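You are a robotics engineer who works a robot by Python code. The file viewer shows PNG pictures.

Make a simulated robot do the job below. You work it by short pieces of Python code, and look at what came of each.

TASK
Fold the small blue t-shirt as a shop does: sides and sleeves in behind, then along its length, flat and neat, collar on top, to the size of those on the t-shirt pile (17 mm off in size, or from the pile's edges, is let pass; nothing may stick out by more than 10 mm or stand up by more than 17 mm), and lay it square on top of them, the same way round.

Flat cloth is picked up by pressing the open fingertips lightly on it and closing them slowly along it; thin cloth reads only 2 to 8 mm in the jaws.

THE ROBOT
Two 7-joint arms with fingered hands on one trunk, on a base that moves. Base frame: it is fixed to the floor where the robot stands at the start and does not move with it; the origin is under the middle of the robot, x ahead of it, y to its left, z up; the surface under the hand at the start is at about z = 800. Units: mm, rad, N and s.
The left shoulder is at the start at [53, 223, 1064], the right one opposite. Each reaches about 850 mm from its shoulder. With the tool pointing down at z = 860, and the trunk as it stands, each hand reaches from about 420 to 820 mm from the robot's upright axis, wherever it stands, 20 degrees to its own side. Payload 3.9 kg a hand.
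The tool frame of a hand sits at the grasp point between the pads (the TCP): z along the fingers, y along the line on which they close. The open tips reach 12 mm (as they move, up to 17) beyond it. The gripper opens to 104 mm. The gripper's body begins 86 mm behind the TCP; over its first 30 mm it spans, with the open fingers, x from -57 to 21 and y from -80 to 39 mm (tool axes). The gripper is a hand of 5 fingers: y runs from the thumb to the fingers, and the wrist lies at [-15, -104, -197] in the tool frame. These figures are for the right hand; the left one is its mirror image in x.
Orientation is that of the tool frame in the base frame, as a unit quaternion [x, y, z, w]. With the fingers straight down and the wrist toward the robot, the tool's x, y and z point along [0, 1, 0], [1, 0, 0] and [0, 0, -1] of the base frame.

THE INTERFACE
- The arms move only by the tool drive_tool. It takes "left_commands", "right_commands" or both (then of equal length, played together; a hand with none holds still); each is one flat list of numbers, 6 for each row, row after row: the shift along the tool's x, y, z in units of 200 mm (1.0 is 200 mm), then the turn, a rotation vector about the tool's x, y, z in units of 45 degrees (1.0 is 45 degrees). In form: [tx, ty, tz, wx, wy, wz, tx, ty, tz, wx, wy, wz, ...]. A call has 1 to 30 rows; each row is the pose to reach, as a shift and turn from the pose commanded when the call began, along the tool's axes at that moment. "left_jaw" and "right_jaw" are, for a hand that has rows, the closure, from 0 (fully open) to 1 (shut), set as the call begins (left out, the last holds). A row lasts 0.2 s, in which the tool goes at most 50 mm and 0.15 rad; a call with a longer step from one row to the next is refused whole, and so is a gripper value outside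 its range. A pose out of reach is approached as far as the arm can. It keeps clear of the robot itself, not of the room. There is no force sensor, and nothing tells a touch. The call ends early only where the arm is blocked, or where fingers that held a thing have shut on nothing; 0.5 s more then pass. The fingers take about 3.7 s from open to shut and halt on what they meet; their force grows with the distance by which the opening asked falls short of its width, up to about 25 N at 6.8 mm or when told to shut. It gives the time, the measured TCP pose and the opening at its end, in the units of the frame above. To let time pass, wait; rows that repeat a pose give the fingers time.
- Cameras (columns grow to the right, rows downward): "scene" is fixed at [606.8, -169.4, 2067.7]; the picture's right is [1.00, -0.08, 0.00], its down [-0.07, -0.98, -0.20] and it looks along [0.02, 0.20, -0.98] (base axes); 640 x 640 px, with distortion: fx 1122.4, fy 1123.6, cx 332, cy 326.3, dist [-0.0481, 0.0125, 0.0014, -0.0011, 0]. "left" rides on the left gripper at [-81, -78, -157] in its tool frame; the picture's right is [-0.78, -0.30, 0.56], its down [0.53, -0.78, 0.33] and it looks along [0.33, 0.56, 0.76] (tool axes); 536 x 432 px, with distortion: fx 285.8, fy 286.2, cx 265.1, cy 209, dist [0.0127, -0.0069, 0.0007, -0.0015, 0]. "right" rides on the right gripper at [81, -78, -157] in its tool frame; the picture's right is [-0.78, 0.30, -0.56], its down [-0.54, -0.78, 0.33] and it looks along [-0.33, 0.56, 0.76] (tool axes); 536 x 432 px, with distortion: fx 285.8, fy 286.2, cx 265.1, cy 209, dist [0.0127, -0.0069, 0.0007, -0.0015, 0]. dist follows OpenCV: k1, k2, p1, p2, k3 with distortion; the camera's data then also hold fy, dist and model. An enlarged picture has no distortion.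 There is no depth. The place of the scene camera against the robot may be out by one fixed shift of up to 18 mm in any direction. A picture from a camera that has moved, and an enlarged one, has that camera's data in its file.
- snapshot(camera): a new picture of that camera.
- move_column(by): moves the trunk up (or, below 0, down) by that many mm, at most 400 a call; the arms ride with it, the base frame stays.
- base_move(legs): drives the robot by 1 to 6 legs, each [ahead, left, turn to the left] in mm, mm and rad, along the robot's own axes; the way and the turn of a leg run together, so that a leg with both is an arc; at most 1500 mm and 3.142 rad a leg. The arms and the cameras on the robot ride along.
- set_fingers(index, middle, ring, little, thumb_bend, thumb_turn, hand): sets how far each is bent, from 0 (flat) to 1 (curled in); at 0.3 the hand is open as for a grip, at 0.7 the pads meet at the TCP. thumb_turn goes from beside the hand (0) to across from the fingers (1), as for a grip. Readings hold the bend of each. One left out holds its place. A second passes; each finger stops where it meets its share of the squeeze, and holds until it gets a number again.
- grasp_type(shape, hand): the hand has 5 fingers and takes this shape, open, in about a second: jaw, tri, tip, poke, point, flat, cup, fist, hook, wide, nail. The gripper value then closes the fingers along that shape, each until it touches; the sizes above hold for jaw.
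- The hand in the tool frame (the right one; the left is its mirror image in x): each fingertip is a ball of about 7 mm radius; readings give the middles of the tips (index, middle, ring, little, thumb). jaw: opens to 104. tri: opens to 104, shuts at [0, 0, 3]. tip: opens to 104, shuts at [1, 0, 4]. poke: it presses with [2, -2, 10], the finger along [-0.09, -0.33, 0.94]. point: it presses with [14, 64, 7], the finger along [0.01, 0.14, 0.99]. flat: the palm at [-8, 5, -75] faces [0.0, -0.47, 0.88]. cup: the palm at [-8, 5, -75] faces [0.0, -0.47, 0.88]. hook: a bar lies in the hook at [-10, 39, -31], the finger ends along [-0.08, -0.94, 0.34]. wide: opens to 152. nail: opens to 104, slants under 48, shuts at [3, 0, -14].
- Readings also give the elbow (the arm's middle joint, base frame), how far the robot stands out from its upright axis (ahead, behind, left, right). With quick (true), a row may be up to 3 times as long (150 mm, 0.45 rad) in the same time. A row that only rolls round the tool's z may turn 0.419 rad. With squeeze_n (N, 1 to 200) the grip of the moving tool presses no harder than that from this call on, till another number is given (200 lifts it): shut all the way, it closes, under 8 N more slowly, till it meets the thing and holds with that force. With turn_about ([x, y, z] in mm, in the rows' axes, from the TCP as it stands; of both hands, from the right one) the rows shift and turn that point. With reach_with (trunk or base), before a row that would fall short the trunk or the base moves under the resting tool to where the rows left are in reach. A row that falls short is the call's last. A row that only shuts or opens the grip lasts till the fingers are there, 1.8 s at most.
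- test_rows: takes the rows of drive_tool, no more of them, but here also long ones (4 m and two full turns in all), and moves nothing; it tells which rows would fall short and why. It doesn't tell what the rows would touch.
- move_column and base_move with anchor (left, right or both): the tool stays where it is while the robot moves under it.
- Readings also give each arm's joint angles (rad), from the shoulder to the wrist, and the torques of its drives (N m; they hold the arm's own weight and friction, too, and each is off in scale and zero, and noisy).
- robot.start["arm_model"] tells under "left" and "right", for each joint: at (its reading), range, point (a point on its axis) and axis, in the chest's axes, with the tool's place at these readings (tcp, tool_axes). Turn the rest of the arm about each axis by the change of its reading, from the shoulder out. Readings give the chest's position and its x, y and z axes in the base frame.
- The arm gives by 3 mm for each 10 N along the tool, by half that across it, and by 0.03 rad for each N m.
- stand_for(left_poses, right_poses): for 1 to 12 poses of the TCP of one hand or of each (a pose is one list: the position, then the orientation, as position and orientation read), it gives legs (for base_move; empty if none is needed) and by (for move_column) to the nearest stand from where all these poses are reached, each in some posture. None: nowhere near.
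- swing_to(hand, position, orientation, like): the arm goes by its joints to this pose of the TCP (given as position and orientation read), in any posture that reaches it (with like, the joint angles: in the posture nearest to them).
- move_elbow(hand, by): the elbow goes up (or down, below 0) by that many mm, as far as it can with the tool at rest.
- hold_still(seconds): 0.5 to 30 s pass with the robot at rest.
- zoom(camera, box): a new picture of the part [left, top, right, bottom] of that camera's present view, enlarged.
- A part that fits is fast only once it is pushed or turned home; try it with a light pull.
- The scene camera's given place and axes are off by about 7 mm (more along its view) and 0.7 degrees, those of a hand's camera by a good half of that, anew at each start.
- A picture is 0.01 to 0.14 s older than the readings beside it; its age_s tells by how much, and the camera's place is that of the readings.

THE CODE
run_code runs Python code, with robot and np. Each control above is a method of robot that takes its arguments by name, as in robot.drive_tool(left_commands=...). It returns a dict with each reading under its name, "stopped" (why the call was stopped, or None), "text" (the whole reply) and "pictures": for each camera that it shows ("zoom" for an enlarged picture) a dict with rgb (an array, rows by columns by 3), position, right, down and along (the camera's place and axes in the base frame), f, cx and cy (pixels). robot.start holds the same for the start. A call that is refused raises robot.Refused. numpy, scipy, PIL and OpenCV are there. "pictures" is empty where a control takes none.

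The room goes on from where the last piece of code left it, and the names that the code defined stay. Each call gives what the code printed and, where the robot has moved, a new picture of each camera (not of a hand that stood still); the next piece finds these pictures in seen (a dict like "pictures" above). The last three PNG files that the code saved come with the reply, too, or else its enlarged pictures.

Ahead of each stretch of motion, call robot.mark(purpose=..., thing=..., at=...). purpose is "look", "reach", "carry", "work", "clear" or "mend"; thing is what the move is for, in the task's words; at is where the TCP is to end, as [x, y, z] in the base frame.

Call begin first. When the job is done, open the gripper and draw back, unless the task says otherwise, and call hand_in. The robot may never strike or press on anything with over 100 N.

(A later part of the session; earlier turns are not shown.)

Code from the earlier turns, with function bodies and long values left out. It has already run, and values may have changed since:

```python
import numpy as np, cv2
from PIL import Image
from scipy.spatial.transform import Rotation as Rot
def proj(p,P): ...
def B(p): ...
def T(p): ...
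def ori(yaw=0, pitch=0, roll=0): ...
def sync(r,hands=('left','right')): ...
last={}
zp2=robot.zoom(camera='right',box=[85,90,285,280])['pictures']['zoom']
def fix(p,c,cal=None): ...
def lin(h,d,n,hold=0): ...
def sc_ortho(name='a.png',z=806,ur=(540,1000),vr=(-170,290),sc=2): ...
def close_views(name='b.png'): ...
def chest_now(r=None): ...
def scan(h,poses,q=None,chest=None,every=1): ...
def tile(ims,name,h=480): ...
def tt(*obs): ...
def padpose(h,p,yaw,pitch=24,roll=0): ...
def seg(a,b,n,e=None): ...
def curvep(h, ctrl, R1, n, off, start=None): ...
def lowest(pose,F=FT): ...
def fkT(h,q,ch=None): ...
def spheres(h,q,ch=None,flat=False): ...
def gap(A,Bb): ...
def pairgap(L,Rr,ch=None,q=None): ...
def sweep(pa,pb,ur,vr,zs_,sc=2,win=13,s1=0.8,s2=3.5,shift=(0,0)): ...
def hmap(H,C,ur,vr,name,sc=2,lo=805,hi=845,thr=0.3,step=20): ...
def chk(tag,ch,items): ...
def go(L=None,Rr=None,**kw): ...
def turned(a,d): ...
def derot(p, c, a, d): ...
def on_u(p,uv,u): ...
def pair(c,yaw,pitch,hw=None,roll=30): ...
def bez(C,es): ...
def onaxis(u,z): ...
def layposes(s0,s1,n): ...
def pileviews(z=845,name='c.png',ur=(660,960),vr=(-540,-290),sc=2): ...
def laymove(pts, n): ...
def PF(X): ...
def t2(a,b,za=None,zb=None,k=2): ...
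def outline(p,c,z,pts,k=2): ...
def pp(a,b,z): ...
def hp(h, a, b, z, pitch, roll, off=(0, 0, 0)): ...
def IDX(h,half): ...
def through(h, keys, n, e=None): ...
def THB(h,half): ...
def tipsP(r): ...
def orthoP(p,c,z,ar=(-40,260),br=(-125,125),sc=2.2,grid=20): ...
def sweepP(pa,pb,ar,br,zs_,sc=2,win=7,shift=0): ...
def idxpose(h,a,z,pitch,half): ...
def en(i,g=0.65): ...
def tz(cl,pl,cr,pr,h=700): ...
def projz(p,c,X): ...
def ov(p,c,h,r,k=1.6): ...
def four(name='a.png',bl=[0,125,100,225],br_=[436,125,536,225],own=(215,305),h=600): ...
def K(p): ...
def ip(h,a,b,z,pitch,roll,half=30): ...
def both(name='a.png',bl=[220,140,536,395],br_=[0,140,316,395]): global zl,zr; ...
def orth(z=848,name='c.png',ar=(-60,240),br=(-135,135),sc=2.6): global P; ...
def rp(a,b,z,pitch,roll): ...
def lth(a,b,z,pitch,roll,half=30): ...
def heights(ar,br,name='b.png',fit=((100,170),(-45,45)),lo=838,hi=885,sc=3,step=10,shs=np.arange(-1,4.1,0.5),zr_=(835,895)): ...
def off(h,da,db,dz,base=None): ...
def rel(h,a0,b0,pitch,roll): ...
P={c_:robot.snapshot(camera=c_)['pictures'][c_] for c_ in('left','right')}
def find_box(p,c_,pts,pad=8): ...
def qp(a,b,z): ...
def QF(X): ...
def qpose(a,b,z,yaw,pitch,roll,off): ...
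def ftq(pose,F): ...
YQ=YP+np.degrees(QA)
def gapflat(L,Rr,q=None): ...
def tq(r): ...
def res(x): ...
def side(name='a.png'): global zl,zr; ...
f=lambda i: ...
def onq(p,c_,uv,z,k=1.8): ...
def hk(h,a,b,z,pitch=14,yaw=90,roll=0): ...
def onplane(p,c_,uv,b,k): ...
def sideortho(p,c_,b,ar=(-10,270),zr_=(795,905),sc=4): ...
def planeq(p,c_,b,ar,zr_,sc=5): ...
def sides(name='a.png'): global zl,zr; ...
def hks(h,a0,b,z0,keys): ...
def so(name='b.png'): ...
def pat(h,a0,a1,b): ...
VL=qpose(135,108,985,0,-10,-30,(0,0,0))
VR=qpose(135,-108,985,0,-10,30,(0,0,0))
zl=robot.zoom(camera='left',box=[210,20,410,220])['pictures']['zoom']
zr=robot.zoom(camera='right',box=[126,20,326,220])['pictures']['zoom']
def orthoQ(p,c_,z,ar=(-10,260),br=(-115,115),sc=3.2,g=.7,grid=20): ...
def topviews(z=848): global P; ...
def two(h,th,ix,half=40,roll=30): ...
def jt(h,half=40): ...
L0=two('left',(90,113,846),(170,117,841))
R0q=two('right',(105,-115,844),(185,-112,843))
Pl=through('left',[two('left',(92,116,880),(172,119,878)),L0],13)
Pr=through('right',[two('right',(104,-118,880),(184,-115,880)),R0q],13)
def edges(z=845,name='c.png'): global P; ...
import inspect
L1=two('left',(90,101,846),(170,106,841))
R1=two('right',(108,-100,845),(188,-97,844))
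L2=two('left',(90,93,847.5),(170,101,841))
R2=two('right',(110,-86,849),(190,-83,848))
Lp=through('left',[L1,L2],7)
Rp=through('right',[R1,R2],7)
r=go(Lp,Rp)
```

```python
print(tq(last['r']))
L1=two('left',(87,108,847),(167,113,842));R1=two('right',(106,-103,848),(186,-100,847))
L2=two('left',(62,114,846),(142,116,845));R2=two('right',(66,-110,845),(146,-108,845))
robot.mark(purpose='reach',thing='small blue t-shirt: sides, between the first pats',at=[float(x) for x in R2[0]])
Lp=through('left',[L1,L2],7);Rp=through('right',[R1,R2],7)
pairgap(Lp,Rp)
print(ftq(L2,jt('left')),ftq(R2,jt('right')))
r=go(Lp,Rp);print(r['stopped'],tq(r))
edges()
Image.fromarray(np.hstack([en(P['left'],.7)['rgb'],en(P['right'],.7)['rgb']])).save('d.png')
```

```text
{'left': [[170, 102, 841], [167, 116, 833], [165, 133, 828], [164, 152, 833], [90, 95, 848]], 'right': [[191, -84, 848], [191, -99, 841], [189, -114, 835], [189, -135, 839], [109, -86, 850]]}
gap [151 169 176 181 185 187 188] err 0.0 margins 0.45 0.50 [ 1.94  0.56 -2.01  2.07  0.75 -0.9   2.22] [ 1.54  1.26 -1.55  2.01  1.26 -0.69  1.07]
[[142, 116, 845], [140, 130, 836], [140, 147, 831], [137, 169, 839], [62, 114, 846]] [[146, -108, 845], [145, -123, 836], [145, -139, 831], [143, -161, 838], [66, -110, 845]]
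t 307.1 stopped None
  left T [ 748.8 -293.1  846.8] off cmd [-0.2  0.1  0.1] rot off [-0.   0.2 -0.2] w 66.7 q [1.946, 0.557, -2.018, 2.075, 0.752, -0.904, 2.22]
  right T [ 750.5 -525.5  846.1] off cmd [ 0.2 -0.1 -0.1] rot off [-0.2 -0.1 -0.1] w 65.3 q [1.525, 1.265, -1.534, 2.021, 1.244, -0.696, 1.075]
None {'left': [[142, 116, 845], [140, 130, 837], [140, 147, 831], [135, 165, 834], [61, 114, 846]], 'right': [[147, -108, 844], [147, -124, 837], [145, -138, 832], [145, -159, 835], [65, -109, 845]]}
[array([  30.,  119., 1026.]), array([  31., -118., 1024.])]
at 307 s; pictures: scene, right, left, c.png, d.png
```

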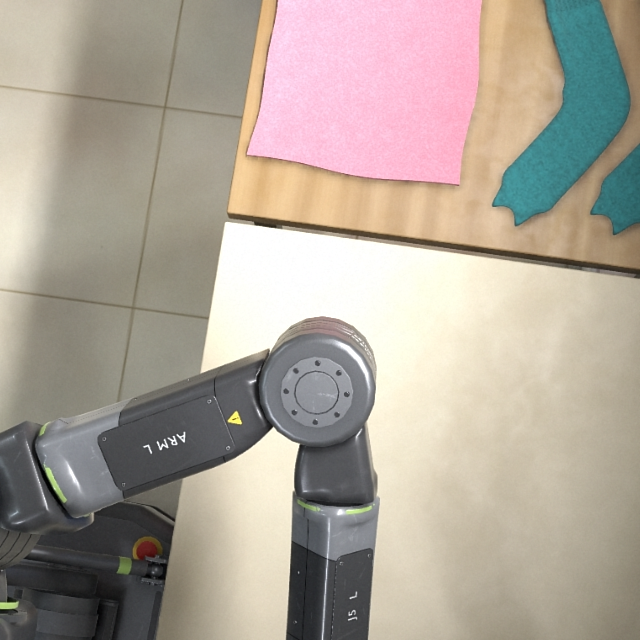

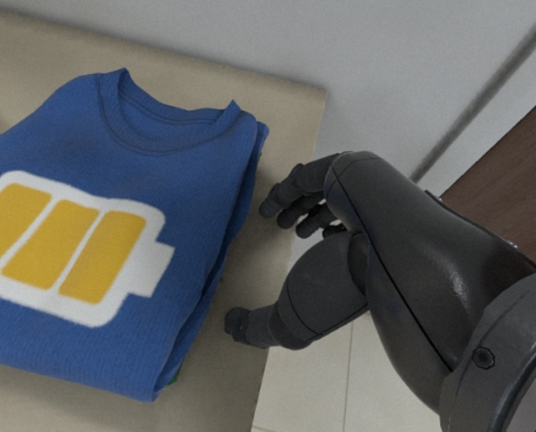

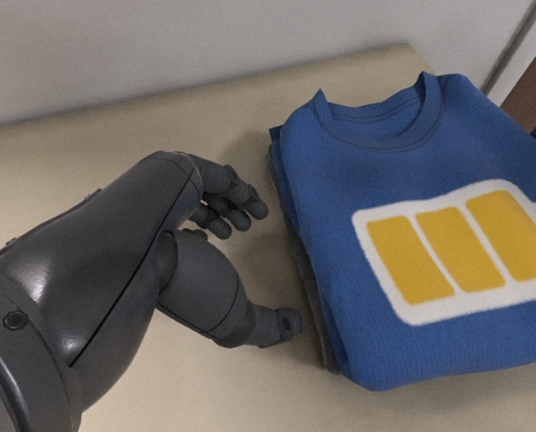

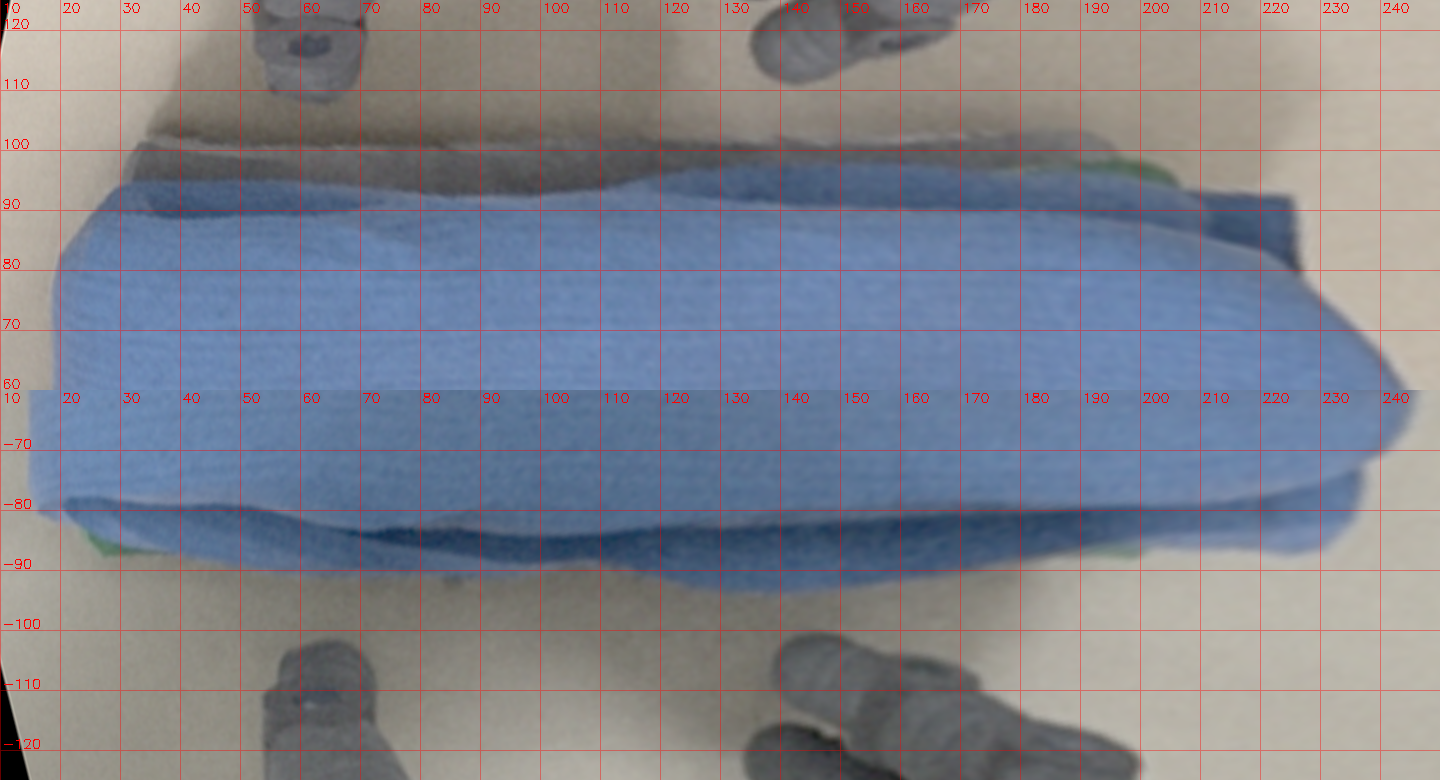

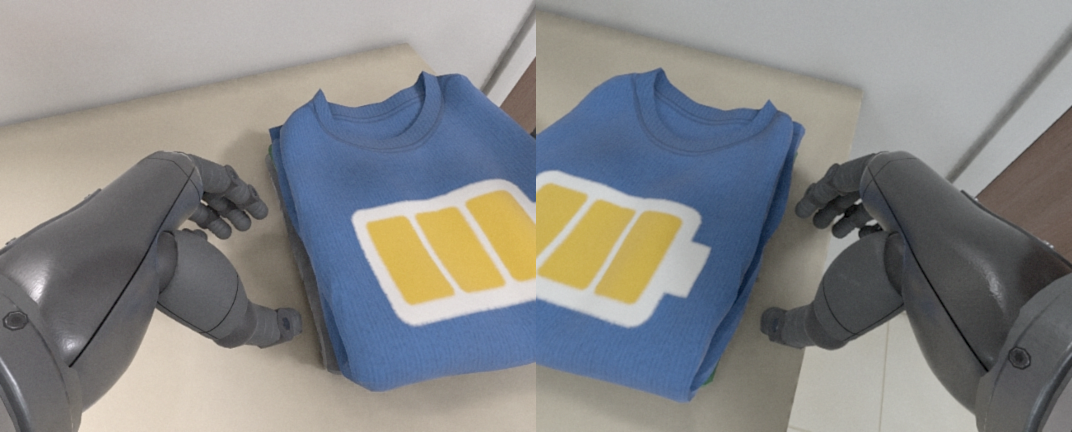

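```python
L1=two('left',(60,103,846),(140,105,845));R1=two('right',(66,-99,846),(146,-98,845))
L2=two('left',(60,94.5,847.5),(140,94,847.5));R2=two('right',(66,-88,848.5),(146,-84,848))
robot.mark(purpose='work',thing='small blue t-shirt: pat the sides in line with the pile',at=[float(x) for x in R2[0]])
Lp=through('left',[L1,L2],6);Rp=through('right',[R1,R2],6)
pairgap(Lp,Rp)
print(ftq(L2,jt('left')),ftq(R2,jt('right')))
r=go(Lp,Rp);print(r['stopped'],tq(r))
edges()
Image.fromarray(np.hstack([en(P['left'],.7)['rgb'],en(P['right'],.7)['rgb']])).save('d.png')
```

```text
gap [183 173 164 157 151 148] err 0.0 margins 0.45 0.49 [ 1.93  0.5  -2.    2.05  0.74 -0.9   2.22] [ 1.53  1.21 -1.53  2.02  1.23 -0.73  1.11]
[[140, 94, 848], [139, 109, 839], [139, 125, 834], [136, 147, 841], [60, 95, 848]] [[146, -84, 848], [145, -99, 839], [146, -115, 834], [145, -137, 842], [66, -88, 849]]
t 308.7 stopped None
  left T [ 747.3 -314.   849.4] off cmd [ 0.5 -0.1  0.7] rot off [-0.2  0.  -0.1] w 66.8 q [1.948, 0.501, -2.009, 2.053, 0.744, -0.902, 2.232]
  right T [ 750.6 -503.2  849.5] off cmd [-0.1 -0.7  0.1] rot off [-0.2 -0.   0.1] w 65.8 q [1.531, 1.216, -1.522, 2.033, 1.22, -0.731, 1.122]
None {'left': [[141, 94, 848], [139, 108, 840], [139, 125, 835], [136, 143, 837], [60, 95, 848]], 'right': [[147, -85, 847], [147, -100, 840], [145, -115, 835], [145, -136, 838], [65, -88, 848]]}
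[array([  26.,  101., 1027.]), array([  33.,  -98., 1028.])]
at 309 s; pictures: scene, right, left, c.png, d.png
```

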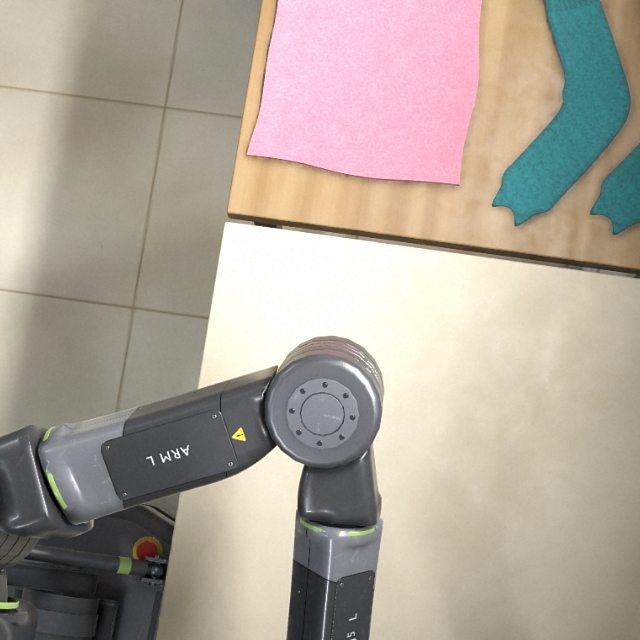

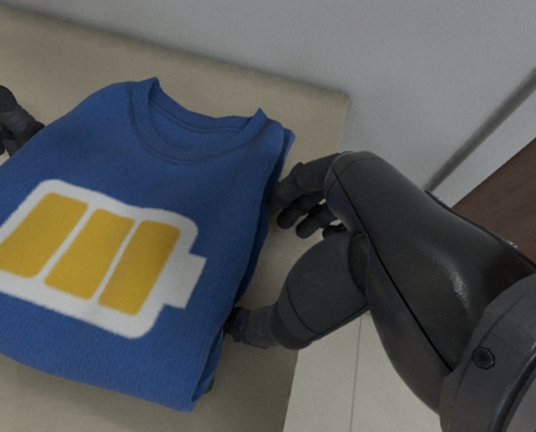

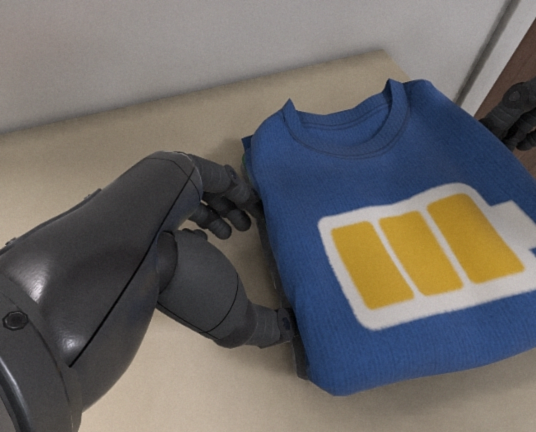

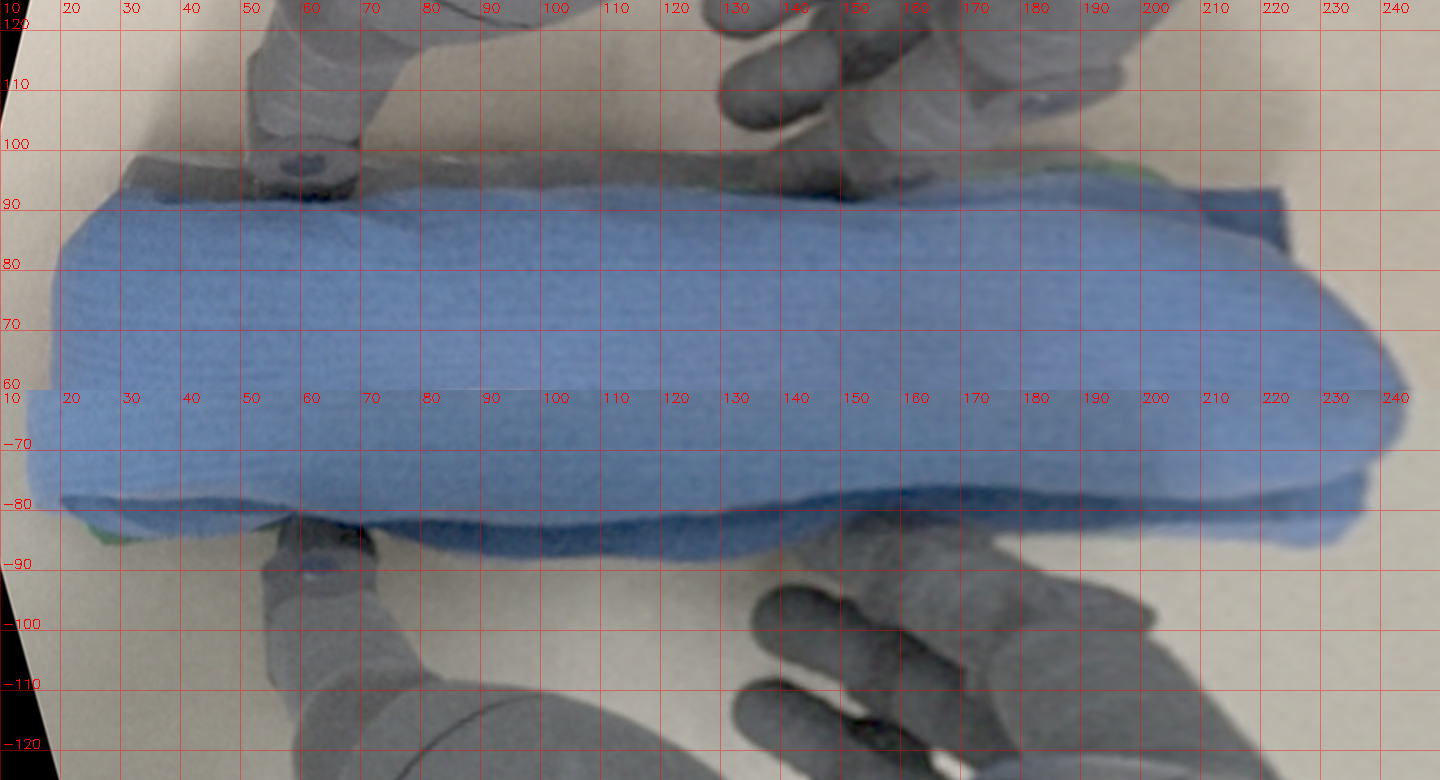

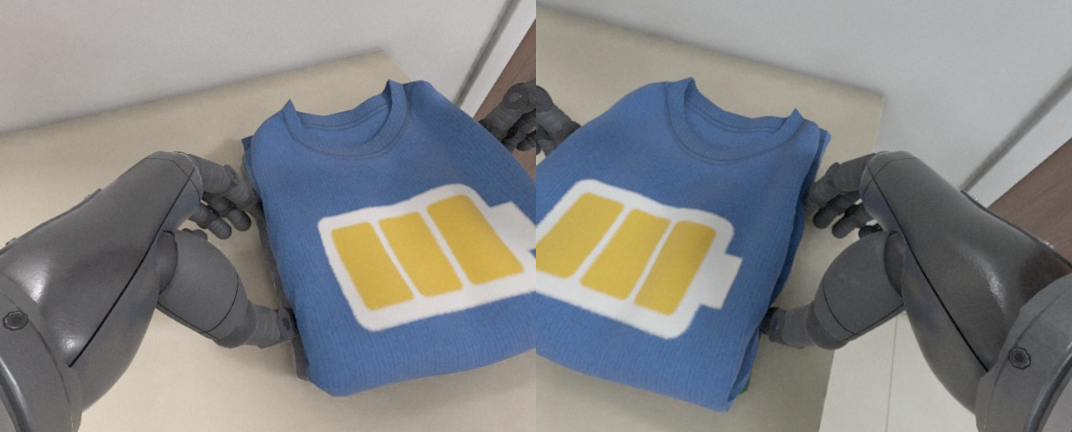

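```python
L1=two('left',(60,114,850),(140,116,850));R1=two('right',(66,-109,851),(146,-108,850))
L2=two('left',(70,124,895),(150,126,895));R2=two('right',(72,-122,895),(152,-122,895))
robot.mark(purpose='clear',thing='small blue t-shirt',at=[float(x) for x in VR[0]])
Lp=through('left',[L1,L2,VL],11);Rp=through('right',[R1,R2,VR],11)
pairgap(Lp,Rp)
r=go(Lp,Rp);print(r['stopped'],tq(r))
topviews()
Image.fromarray(np.hstack([en(zl,.7)['rgb'],en(zr,.7)['rgb']]) if zl['rgb'].shape[0]==zr['rgb'].shape[0] else en(zl,.7)['rgb']).save('d.png')
```

```text
gap [162 184 198 207 210 212 210 205 197 188 183] err 0.0 margins 0.43 0.49 [ 2.18  0.53 -1.87  1.78  1.56 -0.88  1.57] [ 1.8   1.09 -1.38  1.75  1.69 -1.16  0.87]
t 312.6 stopped None
  left T [ 781.3 -304.7  985.6] off cmd [-0.8  0.   0.6] rot off [-0.   0.   0.1] w 67.0 q [2.218, 0.529, -1.908, 1.794, 1.585, -0.846, 1.578]
  right T [ 779.3 -520.9  984.9] off cmd [-0.2 -0.3 -0.1] rot off [-0.2 -0.1  0. ] w 65.4 q [1.833, 1.093, -1.415, 1.761, 1.696, -1.147, 0.878]
None {'left': [[174, 101, 979], [172, 115, 970], [172, 132, 965], [170, 150, 967], [94, 107, 990]], 'right': [[175, -101, 977], [174, -117, 970], [172, -131, 965], [173, -152, 968], [94, -106, 990]]}
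[array([  88.,  116., 1172.]), array([  88., -117., 1172.])]
at 313 s; pictures: scene, right, left, a.png, c.png, d.png
```

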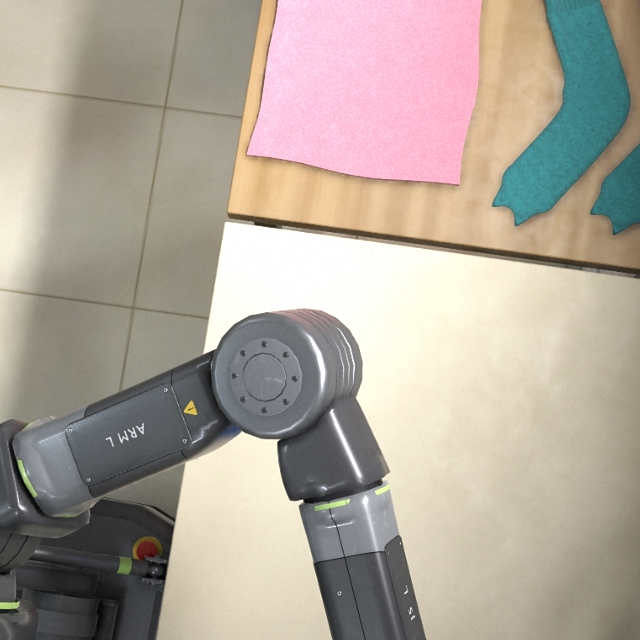

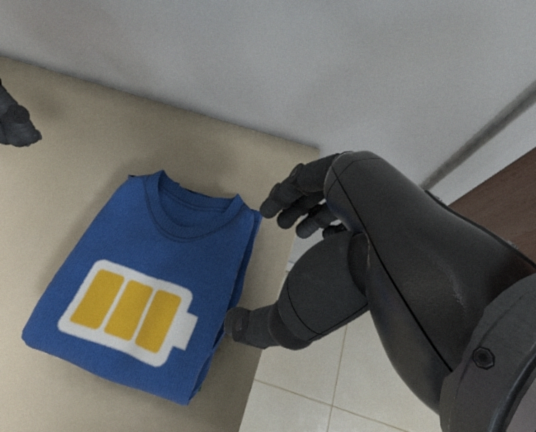

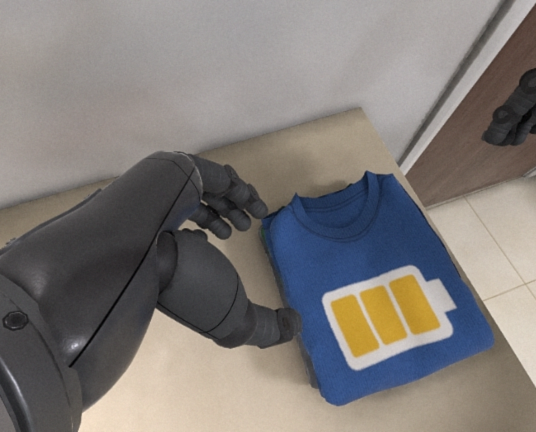

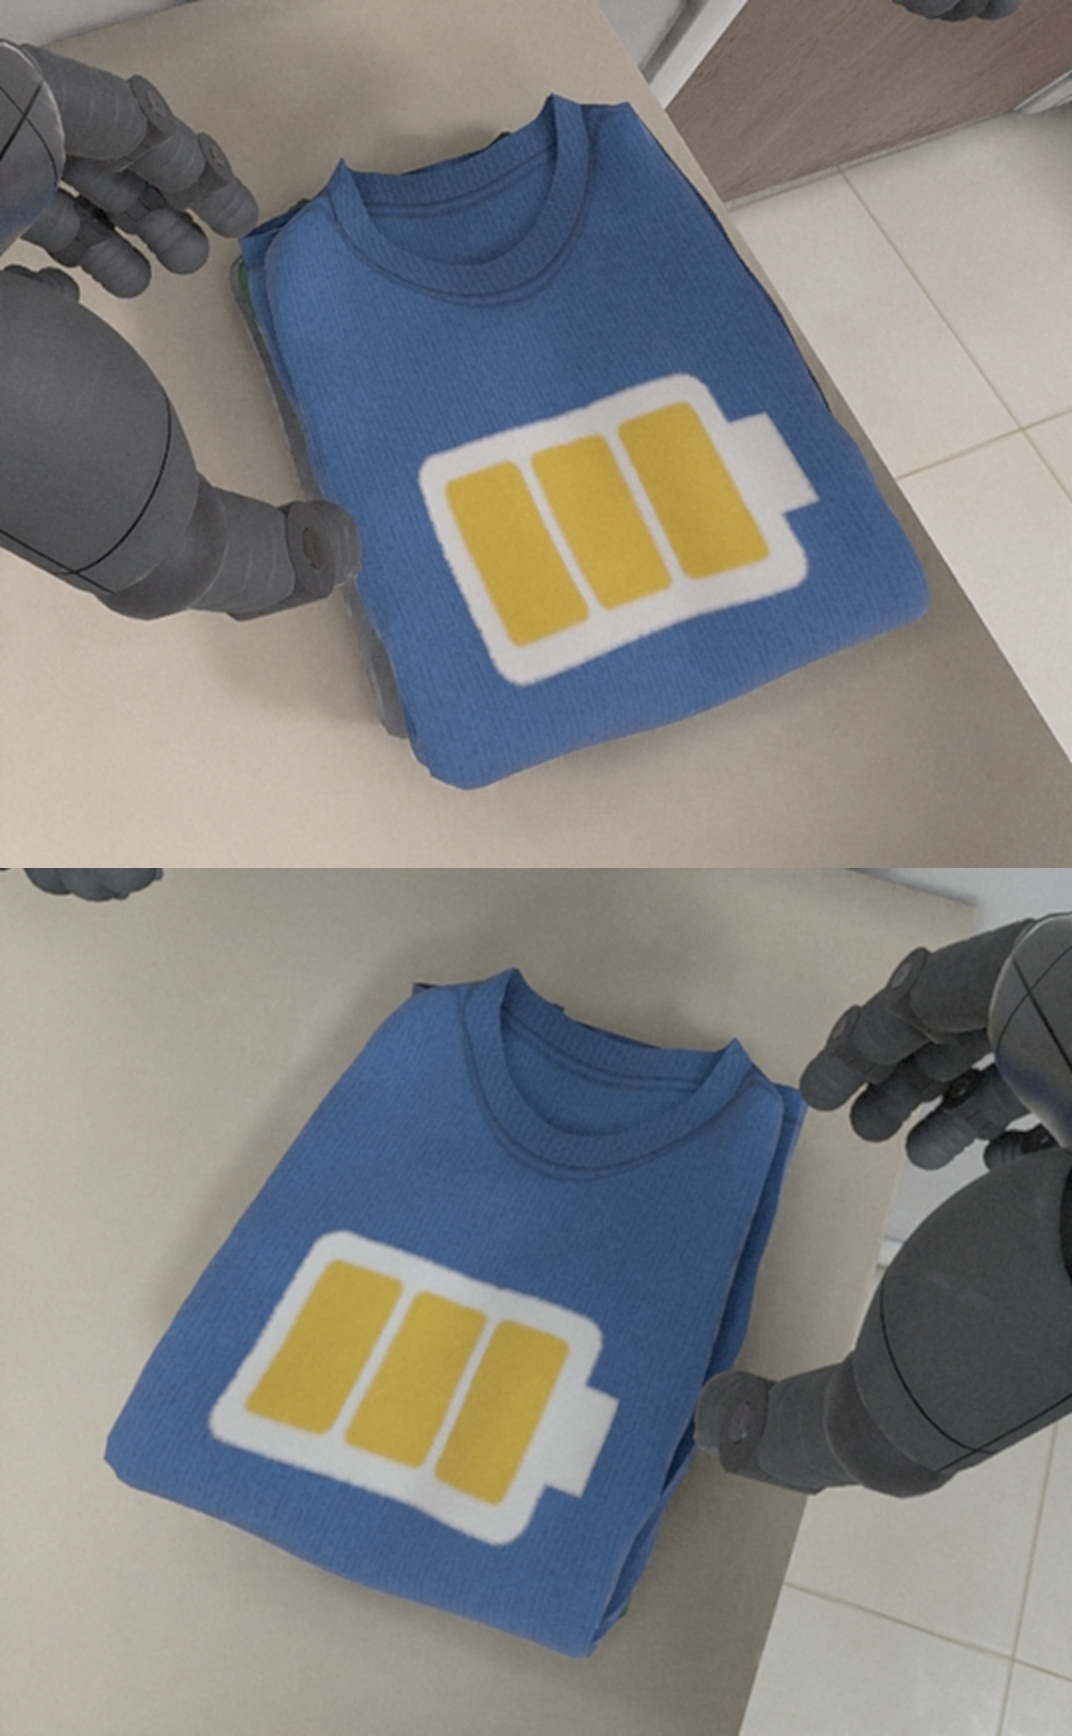

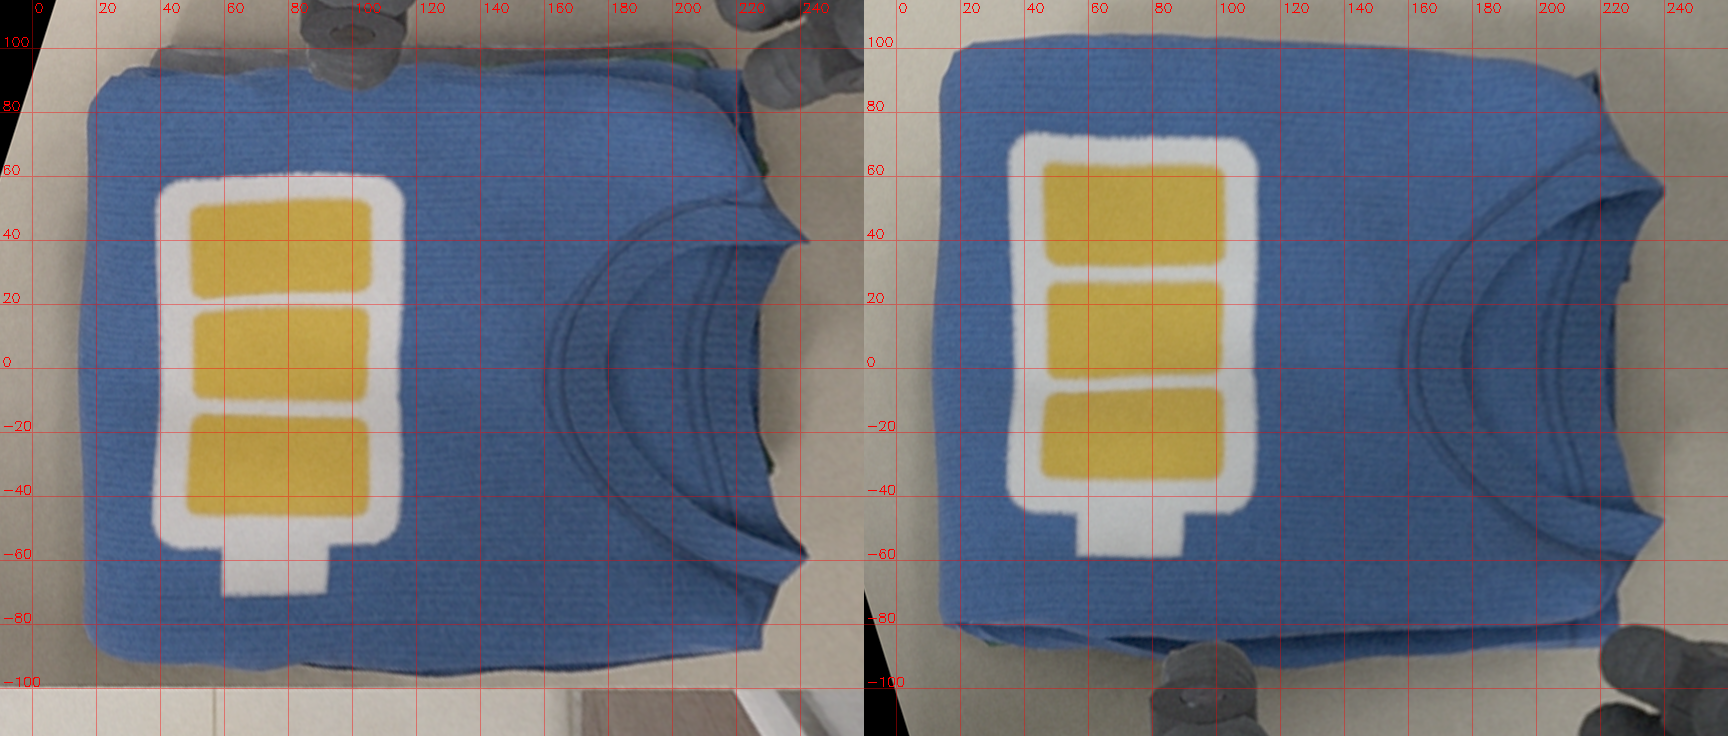

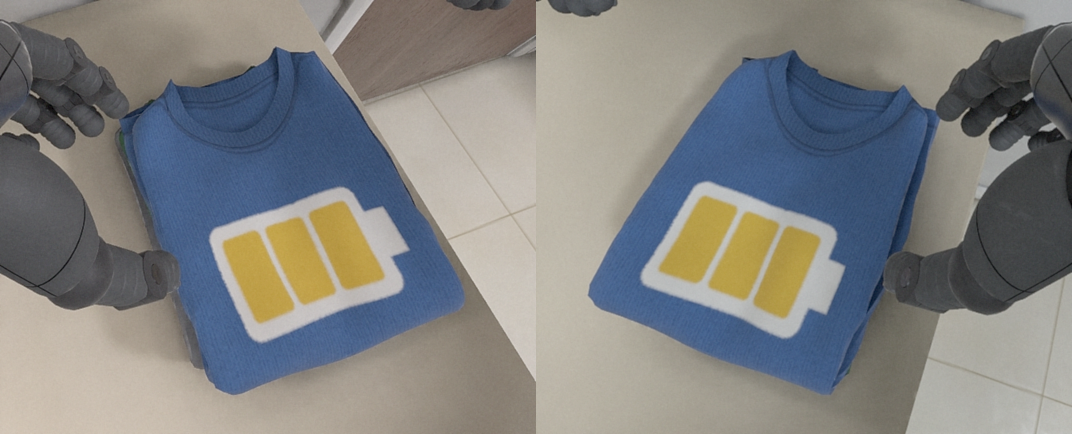

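```python
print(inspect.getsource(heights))
import os,glob
print(sorted(glob.glob('*')))
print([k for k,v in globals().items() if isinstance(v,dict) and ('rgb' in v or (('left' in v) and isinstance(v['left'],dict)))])
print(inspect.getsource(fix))
Image.fromarray(np.vstack([orthoQ(zl,'left',845,ar=(10,250),br=(60,125),sc=6,g=.55,grid=10),orthoQ(zr,'right',845,ar=(10,250),br=(-125,-60),sc=6,g=.5,grid=10)])).save('c.png')
```

```text
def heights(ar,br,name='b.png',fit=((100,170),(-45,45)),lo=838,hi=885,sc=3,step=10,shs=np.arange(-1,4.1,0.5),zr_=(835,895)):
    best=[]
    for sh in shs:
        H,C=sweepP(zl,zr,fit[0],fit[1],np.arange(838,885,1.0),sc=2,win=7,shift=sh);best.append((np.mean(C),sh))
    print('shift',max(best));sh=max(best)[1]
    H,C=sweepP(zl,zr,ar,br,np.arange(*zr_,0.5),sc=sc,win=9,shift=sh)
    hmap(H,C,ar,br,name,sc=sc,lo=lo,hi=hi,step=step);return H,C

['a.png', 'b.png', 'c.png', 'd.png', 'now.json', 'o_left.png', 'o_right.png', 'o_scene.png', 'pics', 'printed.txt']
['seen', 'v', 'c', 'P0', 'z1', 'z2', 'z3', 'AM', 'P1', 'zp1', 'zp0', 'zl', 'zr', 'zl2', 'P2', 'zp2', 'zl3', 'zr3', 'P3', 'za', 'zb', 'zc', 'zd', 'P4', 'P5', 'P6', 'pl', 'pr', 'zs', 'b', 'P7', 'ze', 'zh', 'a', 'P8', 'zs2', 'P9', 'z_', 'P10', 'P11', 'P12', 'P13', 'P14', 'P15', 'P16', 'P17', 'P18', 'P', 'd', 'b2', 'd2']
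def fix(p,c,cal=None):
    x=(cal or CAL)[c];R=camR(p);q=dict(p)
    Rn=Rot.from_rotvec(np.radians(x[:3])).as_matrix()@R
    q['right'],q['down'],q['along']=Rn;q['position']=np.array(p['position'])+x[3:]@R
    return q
at 313 s; pictures: c.png
```

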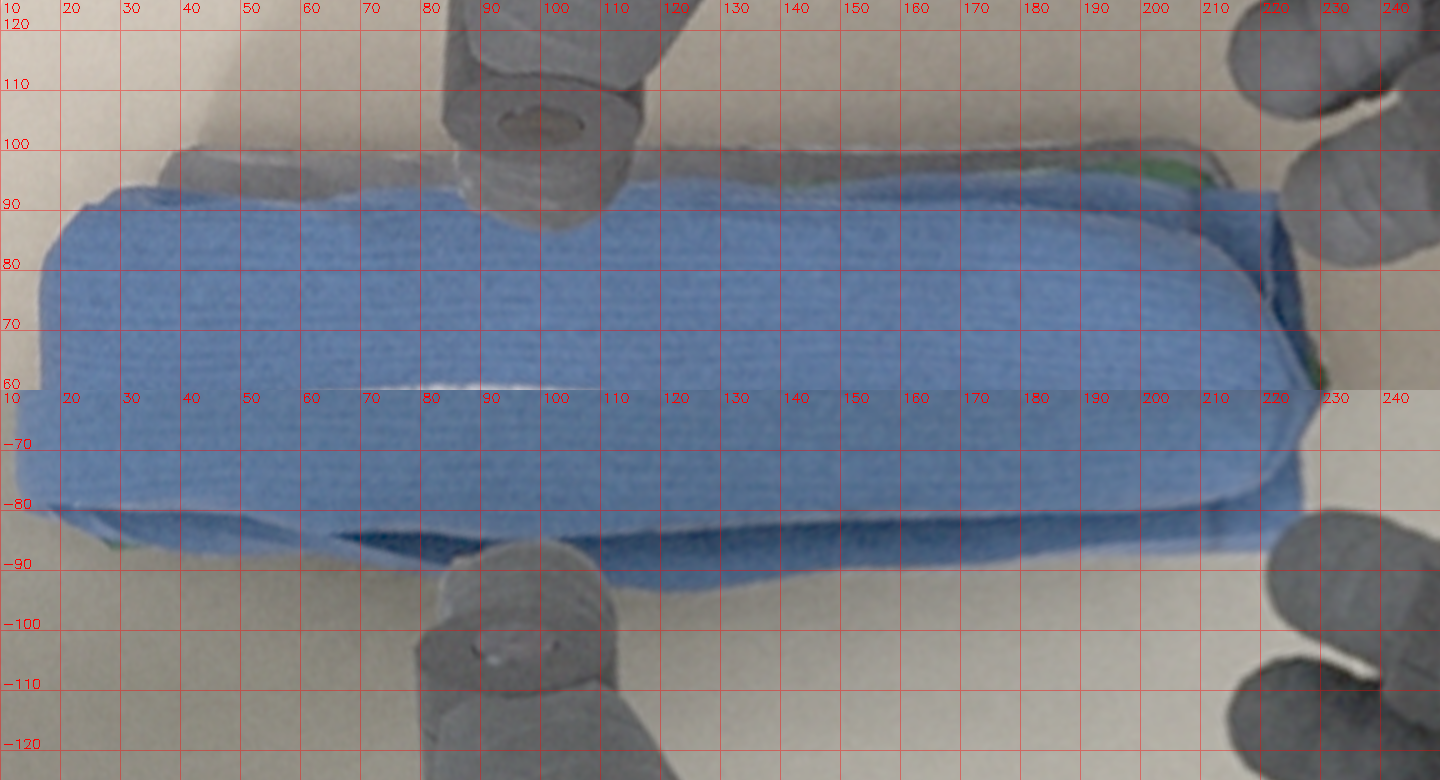

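```python
H,C=heights((-50,195),(-100,125),name='b.png',fit=((0,60),(-35,60)))
for k in ['zp1','zp0','zp2','z1','z2','z3','zl2','zl3','zr3','za','zb','zc','zd','zs','ze','zh','zs2']:
    p=globals()[k]
    if 'rgb' in p: print(k,p['rgb'].shape,np.round(T(p['position'])))
ims=[]
for k in ['zp1','zp0','zp2']:
    ims.append(cv2.resize(en(globals()[k],.7)['rgb'],(536,432)))
Image.fromarray(np.hstack(ims)).save('d.png')
```

```text
shift (np.float32(0.78367805), np.float64(3.0))
zp1 (434, 536, 3) [ 376. -216. 1258.]
zp0 (434, 536, 3) [ 365. -144. 1258.]
zp2 (434, 536, 3) [ 590. -316. 1189.]
z1 (640, 640, 3) [ 628.  -46. 2068.]
z2 (640, 640, 3) [ 628.  -46. 2068.]
z3 (434, 536, 3) [ 365. -144. 1258.]
zl2 (434, 536, 3) [ 688.  323. 1106.]
zl3 (434, 536, 3) [ 453.   57. 1088.]
zr3 (434, 536, 3) [ 590. -316. 1189.]
za (434, 536, 3) [ 589.  -27. 1087.]
zb (434, 536, 3) [ 585.  -26. 1087.]
zc (434, 536, 3) [ 575. -164. 1056.]
zd (434, 536, 3) [ 575. -164. 1056.]
zs (640, 640, 3) [ 628.  -46. 2068.]
ze (640, 640, 3) [ 628.  -46. 2068.]
zh (434, 536, 3) [ 585.  -26. 1087.]
zs2 (640, 640, 3) [ 628.  -46. 2068.]
at 313 s; pictures: b.png, d.png
```

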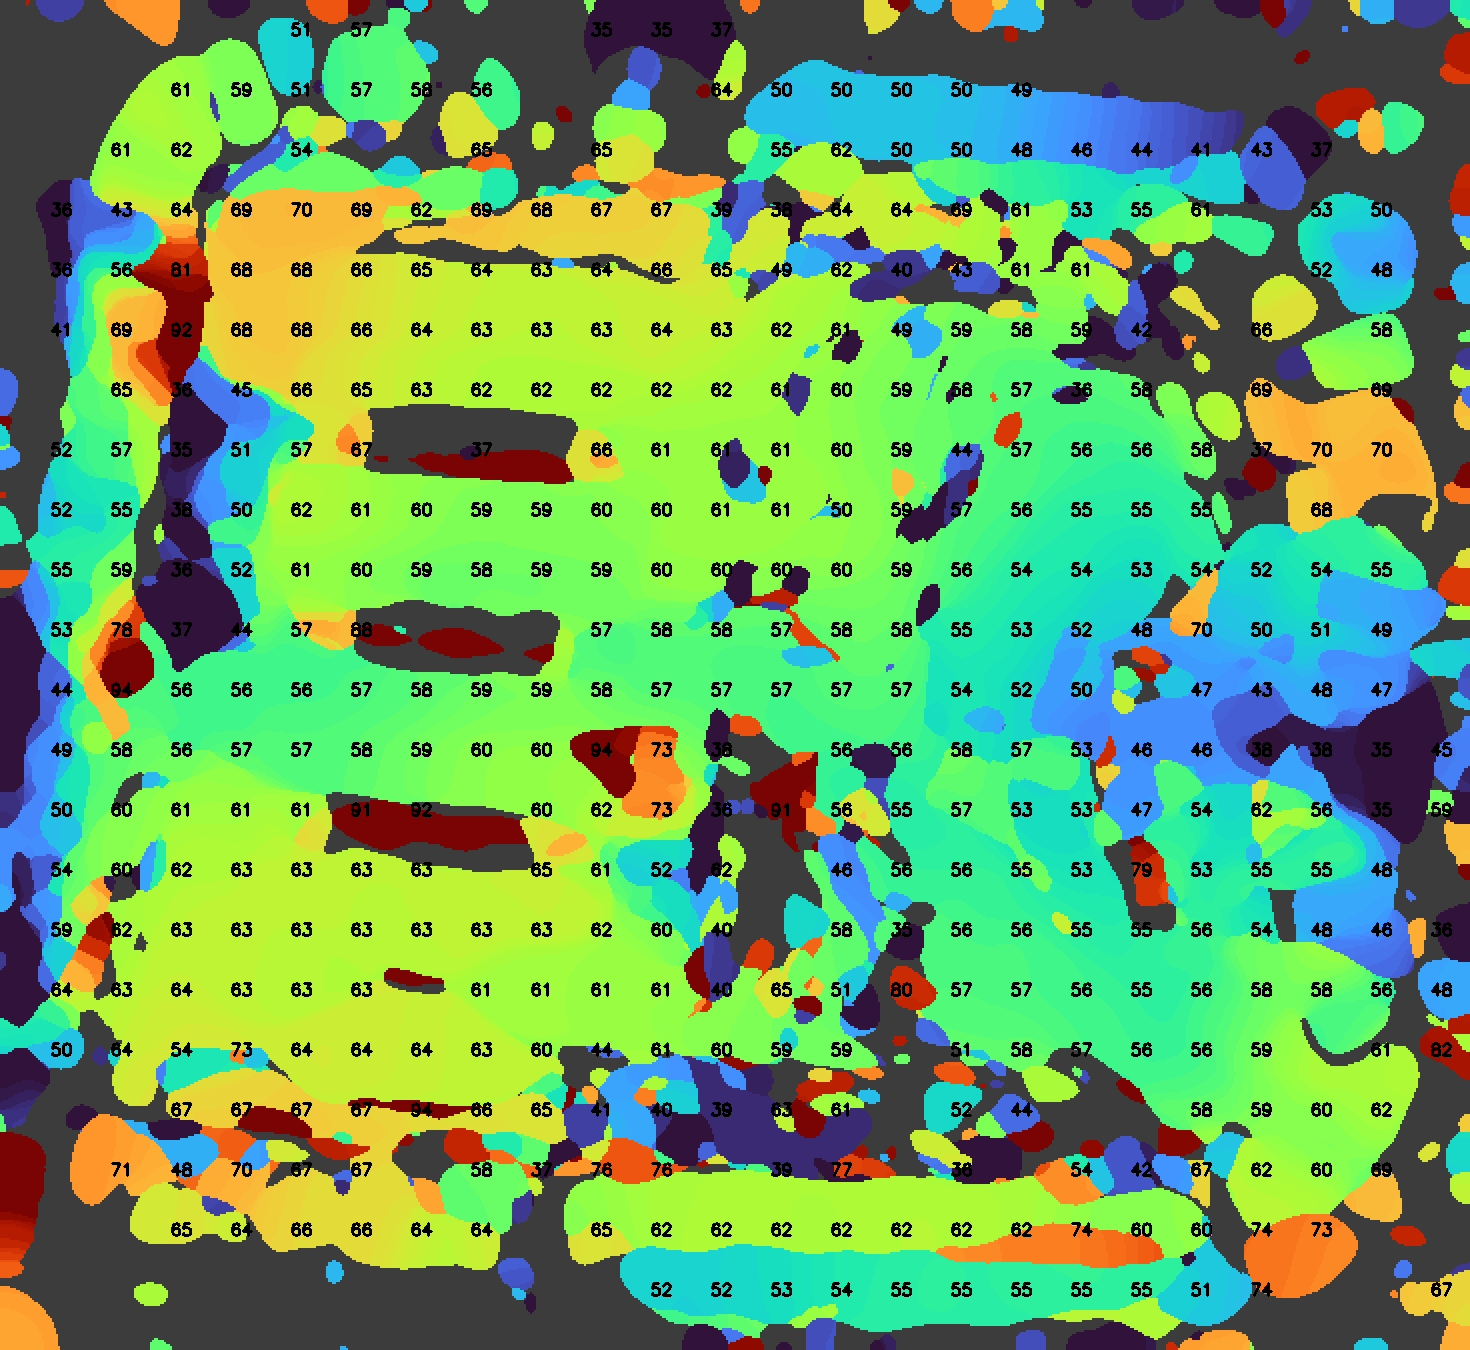

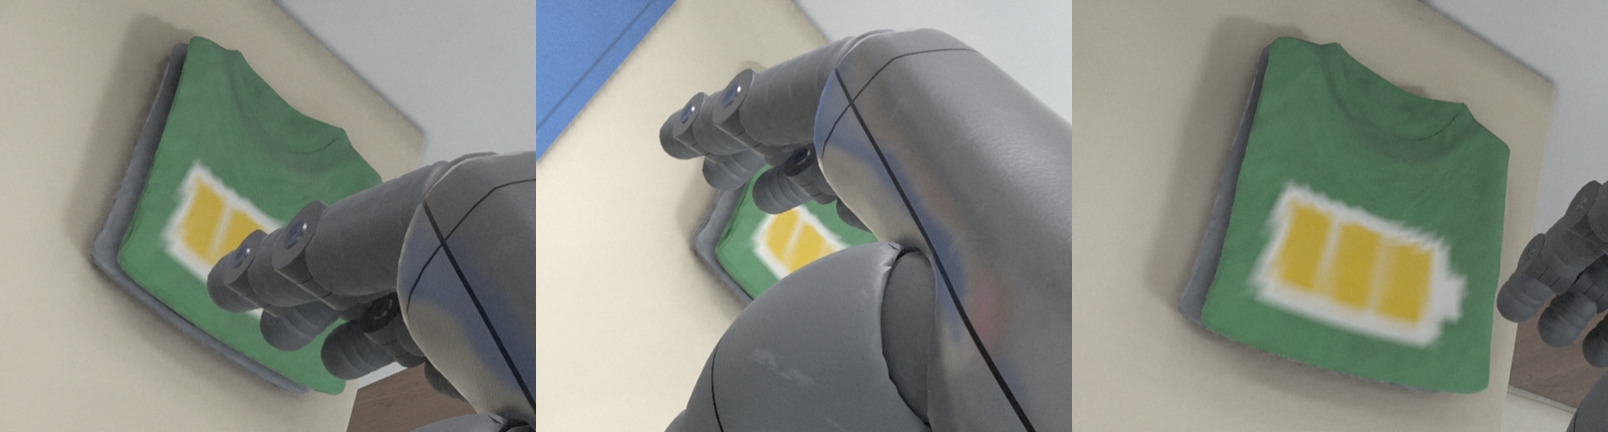

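```python
def orthoP2(p,c_,z,ar=(-40,260),br=(-120,120),sc=3.5,g=.7,grid=20):
    A,Bq=np.meshgrid(np.arange(ar[0],ar[1],1/sc),np.arange(br[1],br[0],-1/sc))
    o=B(pp(0,0,z));ea=B(pp(1,0,z))-o;eb=B(pp(0,1,z))-o
    X=o+A.reshape(-1,1)*ea+Bq.reshape(-1,1)*eb
    uv=proj(fix(p,c_),X).astype(np.float32).reshape(A.shape+(2,))
    im=cv2.remap(en(p,g)['rgb'],uv[...,0],uv[...,1],cv2.INTER_CUBIC);ov_=im.copy()
    for a_ in range(int(np.ceil(ar[0]/grid))*grid,ar[1],grid):
        x=int((a_-ar[0])*sc);cv2.line(ov_,(x,0),(x,im.shape[0]),(255,0,0),1);cv2.putText(im,str(a_),(x+2,12),0,0.45,(255,0,0),1)
    for b_ in range(int(np.ceil(br[0]/grid))*grid,br[1],grid):
        y=int((br[1]-b_)*sc);cv2.line(ov_,(0,y),(im.shape[1],y),(255,0,0),1);cv2.putText(im,str(b_),(2,y-2),0,0.45,(255,0,0),1)
    return cv2.addWeighted(im,.7,ov_,.3,0)
Image.fromarray(orthoP2(zp2,'right',835)).save('d.png')
for k in ['P%d'%i for i in range(19)]:
    d_=globals()[k];print(k,{c_:np.round(T(d_[c_]['position'])).tolist() for c_ in d_ if c_ in('left','right')})
print(len(os.listdir('pics')),sorted(os.listdir('pics'))[:10])
```

```text
P0 {'right': [365.0, -144.0, 1258.0], 'left': [465.0, 193.0, 1276.0]}
P1 {'right': [376.0, -216.0, 1258.0], 'left': [542.0, 95.0, 1276.0]}
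P2 {'right': [590.0, -316.0, 1189.0], 'left': [453.0, 57.0, 1088.0]}
P3 {'right': [590.0, -316.0, 1189.0], 'left': [453.0, 57.0, 1088.0]}
P4 {'right': [532.0, -94.0, 970.0], 'left': [453.0, 48.0, 970.0]}
P5 {'right': [568.0, -94.0, 1008.0], 'left': [576.0, 45.0, 1083.0]}
P6 {'right': [707.0, -95.0, 1003.0], 'left': [768.0, 57.0, 1005.0]}
P7 {'left': [589.0, -27.0, 1087.0], 'right': [575.0, -164.0, 1056.0]}
P8 {'right': [435.0, 51.0, 1097.0], 'left': [688.0, 323.0, 1106.0]}
P9 {'left': [185.0, 230.0, 817.0], 'right': [185.0, 17.0, 809.0]}
P10 {'right': [422.0, 51.0, 1201.0], 'left': [422.0, 201.0, 1201.0]}
P11 {'left': [660.0, -349.0, 1238.0], 'right': [671.0, -499.0, 1238.0]}
P12 {'left': [708.0, -347.0, 1164.0], 'right': [720.0, -499.0, 1163.0]}
P13 {'left': [789.0, -340.0, 1173.0], 'right': [800.0, -492.0, 1172.0]}
P14 {'left': [916.0, -331.0, 1057.0], 'right': [928.0, -482.0, 1057.0]}
P15 {'left': [895.0, -334.0, 1063.0], 'right': [906.0, -484.0, 1063.0]}
P16 {'right': [901.0, -484.0, 1060.0], 'left': [890.0, -333.0, 1059.0]}
P17 {'left': [714.0, -295.0, 1198.0], 'right': [734.0, -552.0, 1198.0]}
P18 {'left': [901.0, -368.0, 1057.0], 'right': [907.0, -448.0, 1056.0]}
1082 ['000_left.json', '000_left.png', '000_right.json', '000_right.png', '000_scene.json', '000_scene.png', '001_left.json', '001_left.png', '001_right.json', '001_right.png']
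at 313 s; pictures: d.png
```

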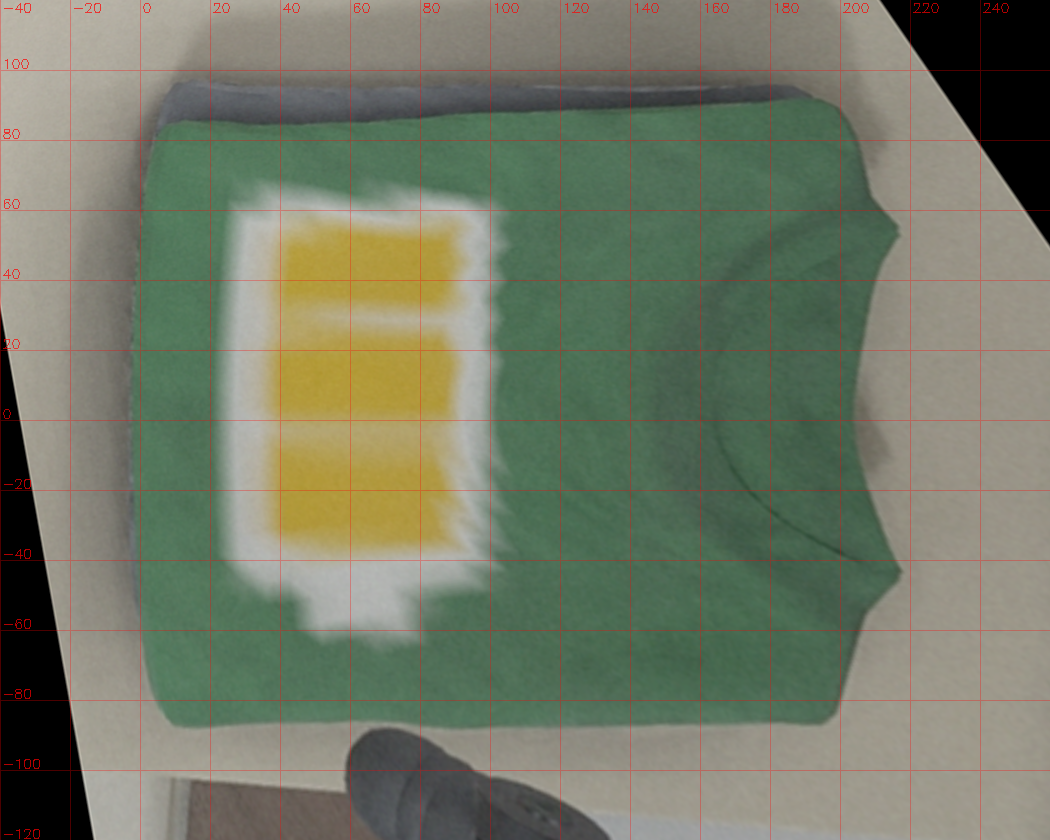

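```python
def zbox(c_,a0,a1,b0,b1):
    pts=[tuple(PF(qp(a_,b_,z_))) for a_ in(a0,a1) for b_ in(b0,b1) for z_ in(835,870)]
    return robot.zoom(camera=c_,box=[int(x) for x in find_box(P[c_],c_,pts)])['pictures']['zoom']
ZZ={}
for c_ in('left','right'):
    ZZ[c_,'L']=zbox(c_,180,245,35,105);ZZ[c_,'R']=zbox(c_,180,245,-105,-35)
top=np.hstack([orthoQ(ZZ[c_,'L'],c_,850,ar=(175,250),br=(35,110),sc=8,g=.6,grid=10) for c_ in('left','right')])
bot=np.hstack([orthoQ(ZZ[c_,'R'],c_,850,ar=(175,250),br=(-110,-35),sc=8,g=.6,grid=10) for c_ in('left','right')])
Image.fromarray(np.vstack([top,bot])).save('c.png')
Image.fromarray(np.vstack([np.hstack([cv2.resize(en(ZZ[c_,s_],.6)['rgb'],(536,432)) for c_ in('left','right')]) for s_ in 'LR'])).save('d.png')
```

```text
at 313 s; pictures: c.png, d.png
```

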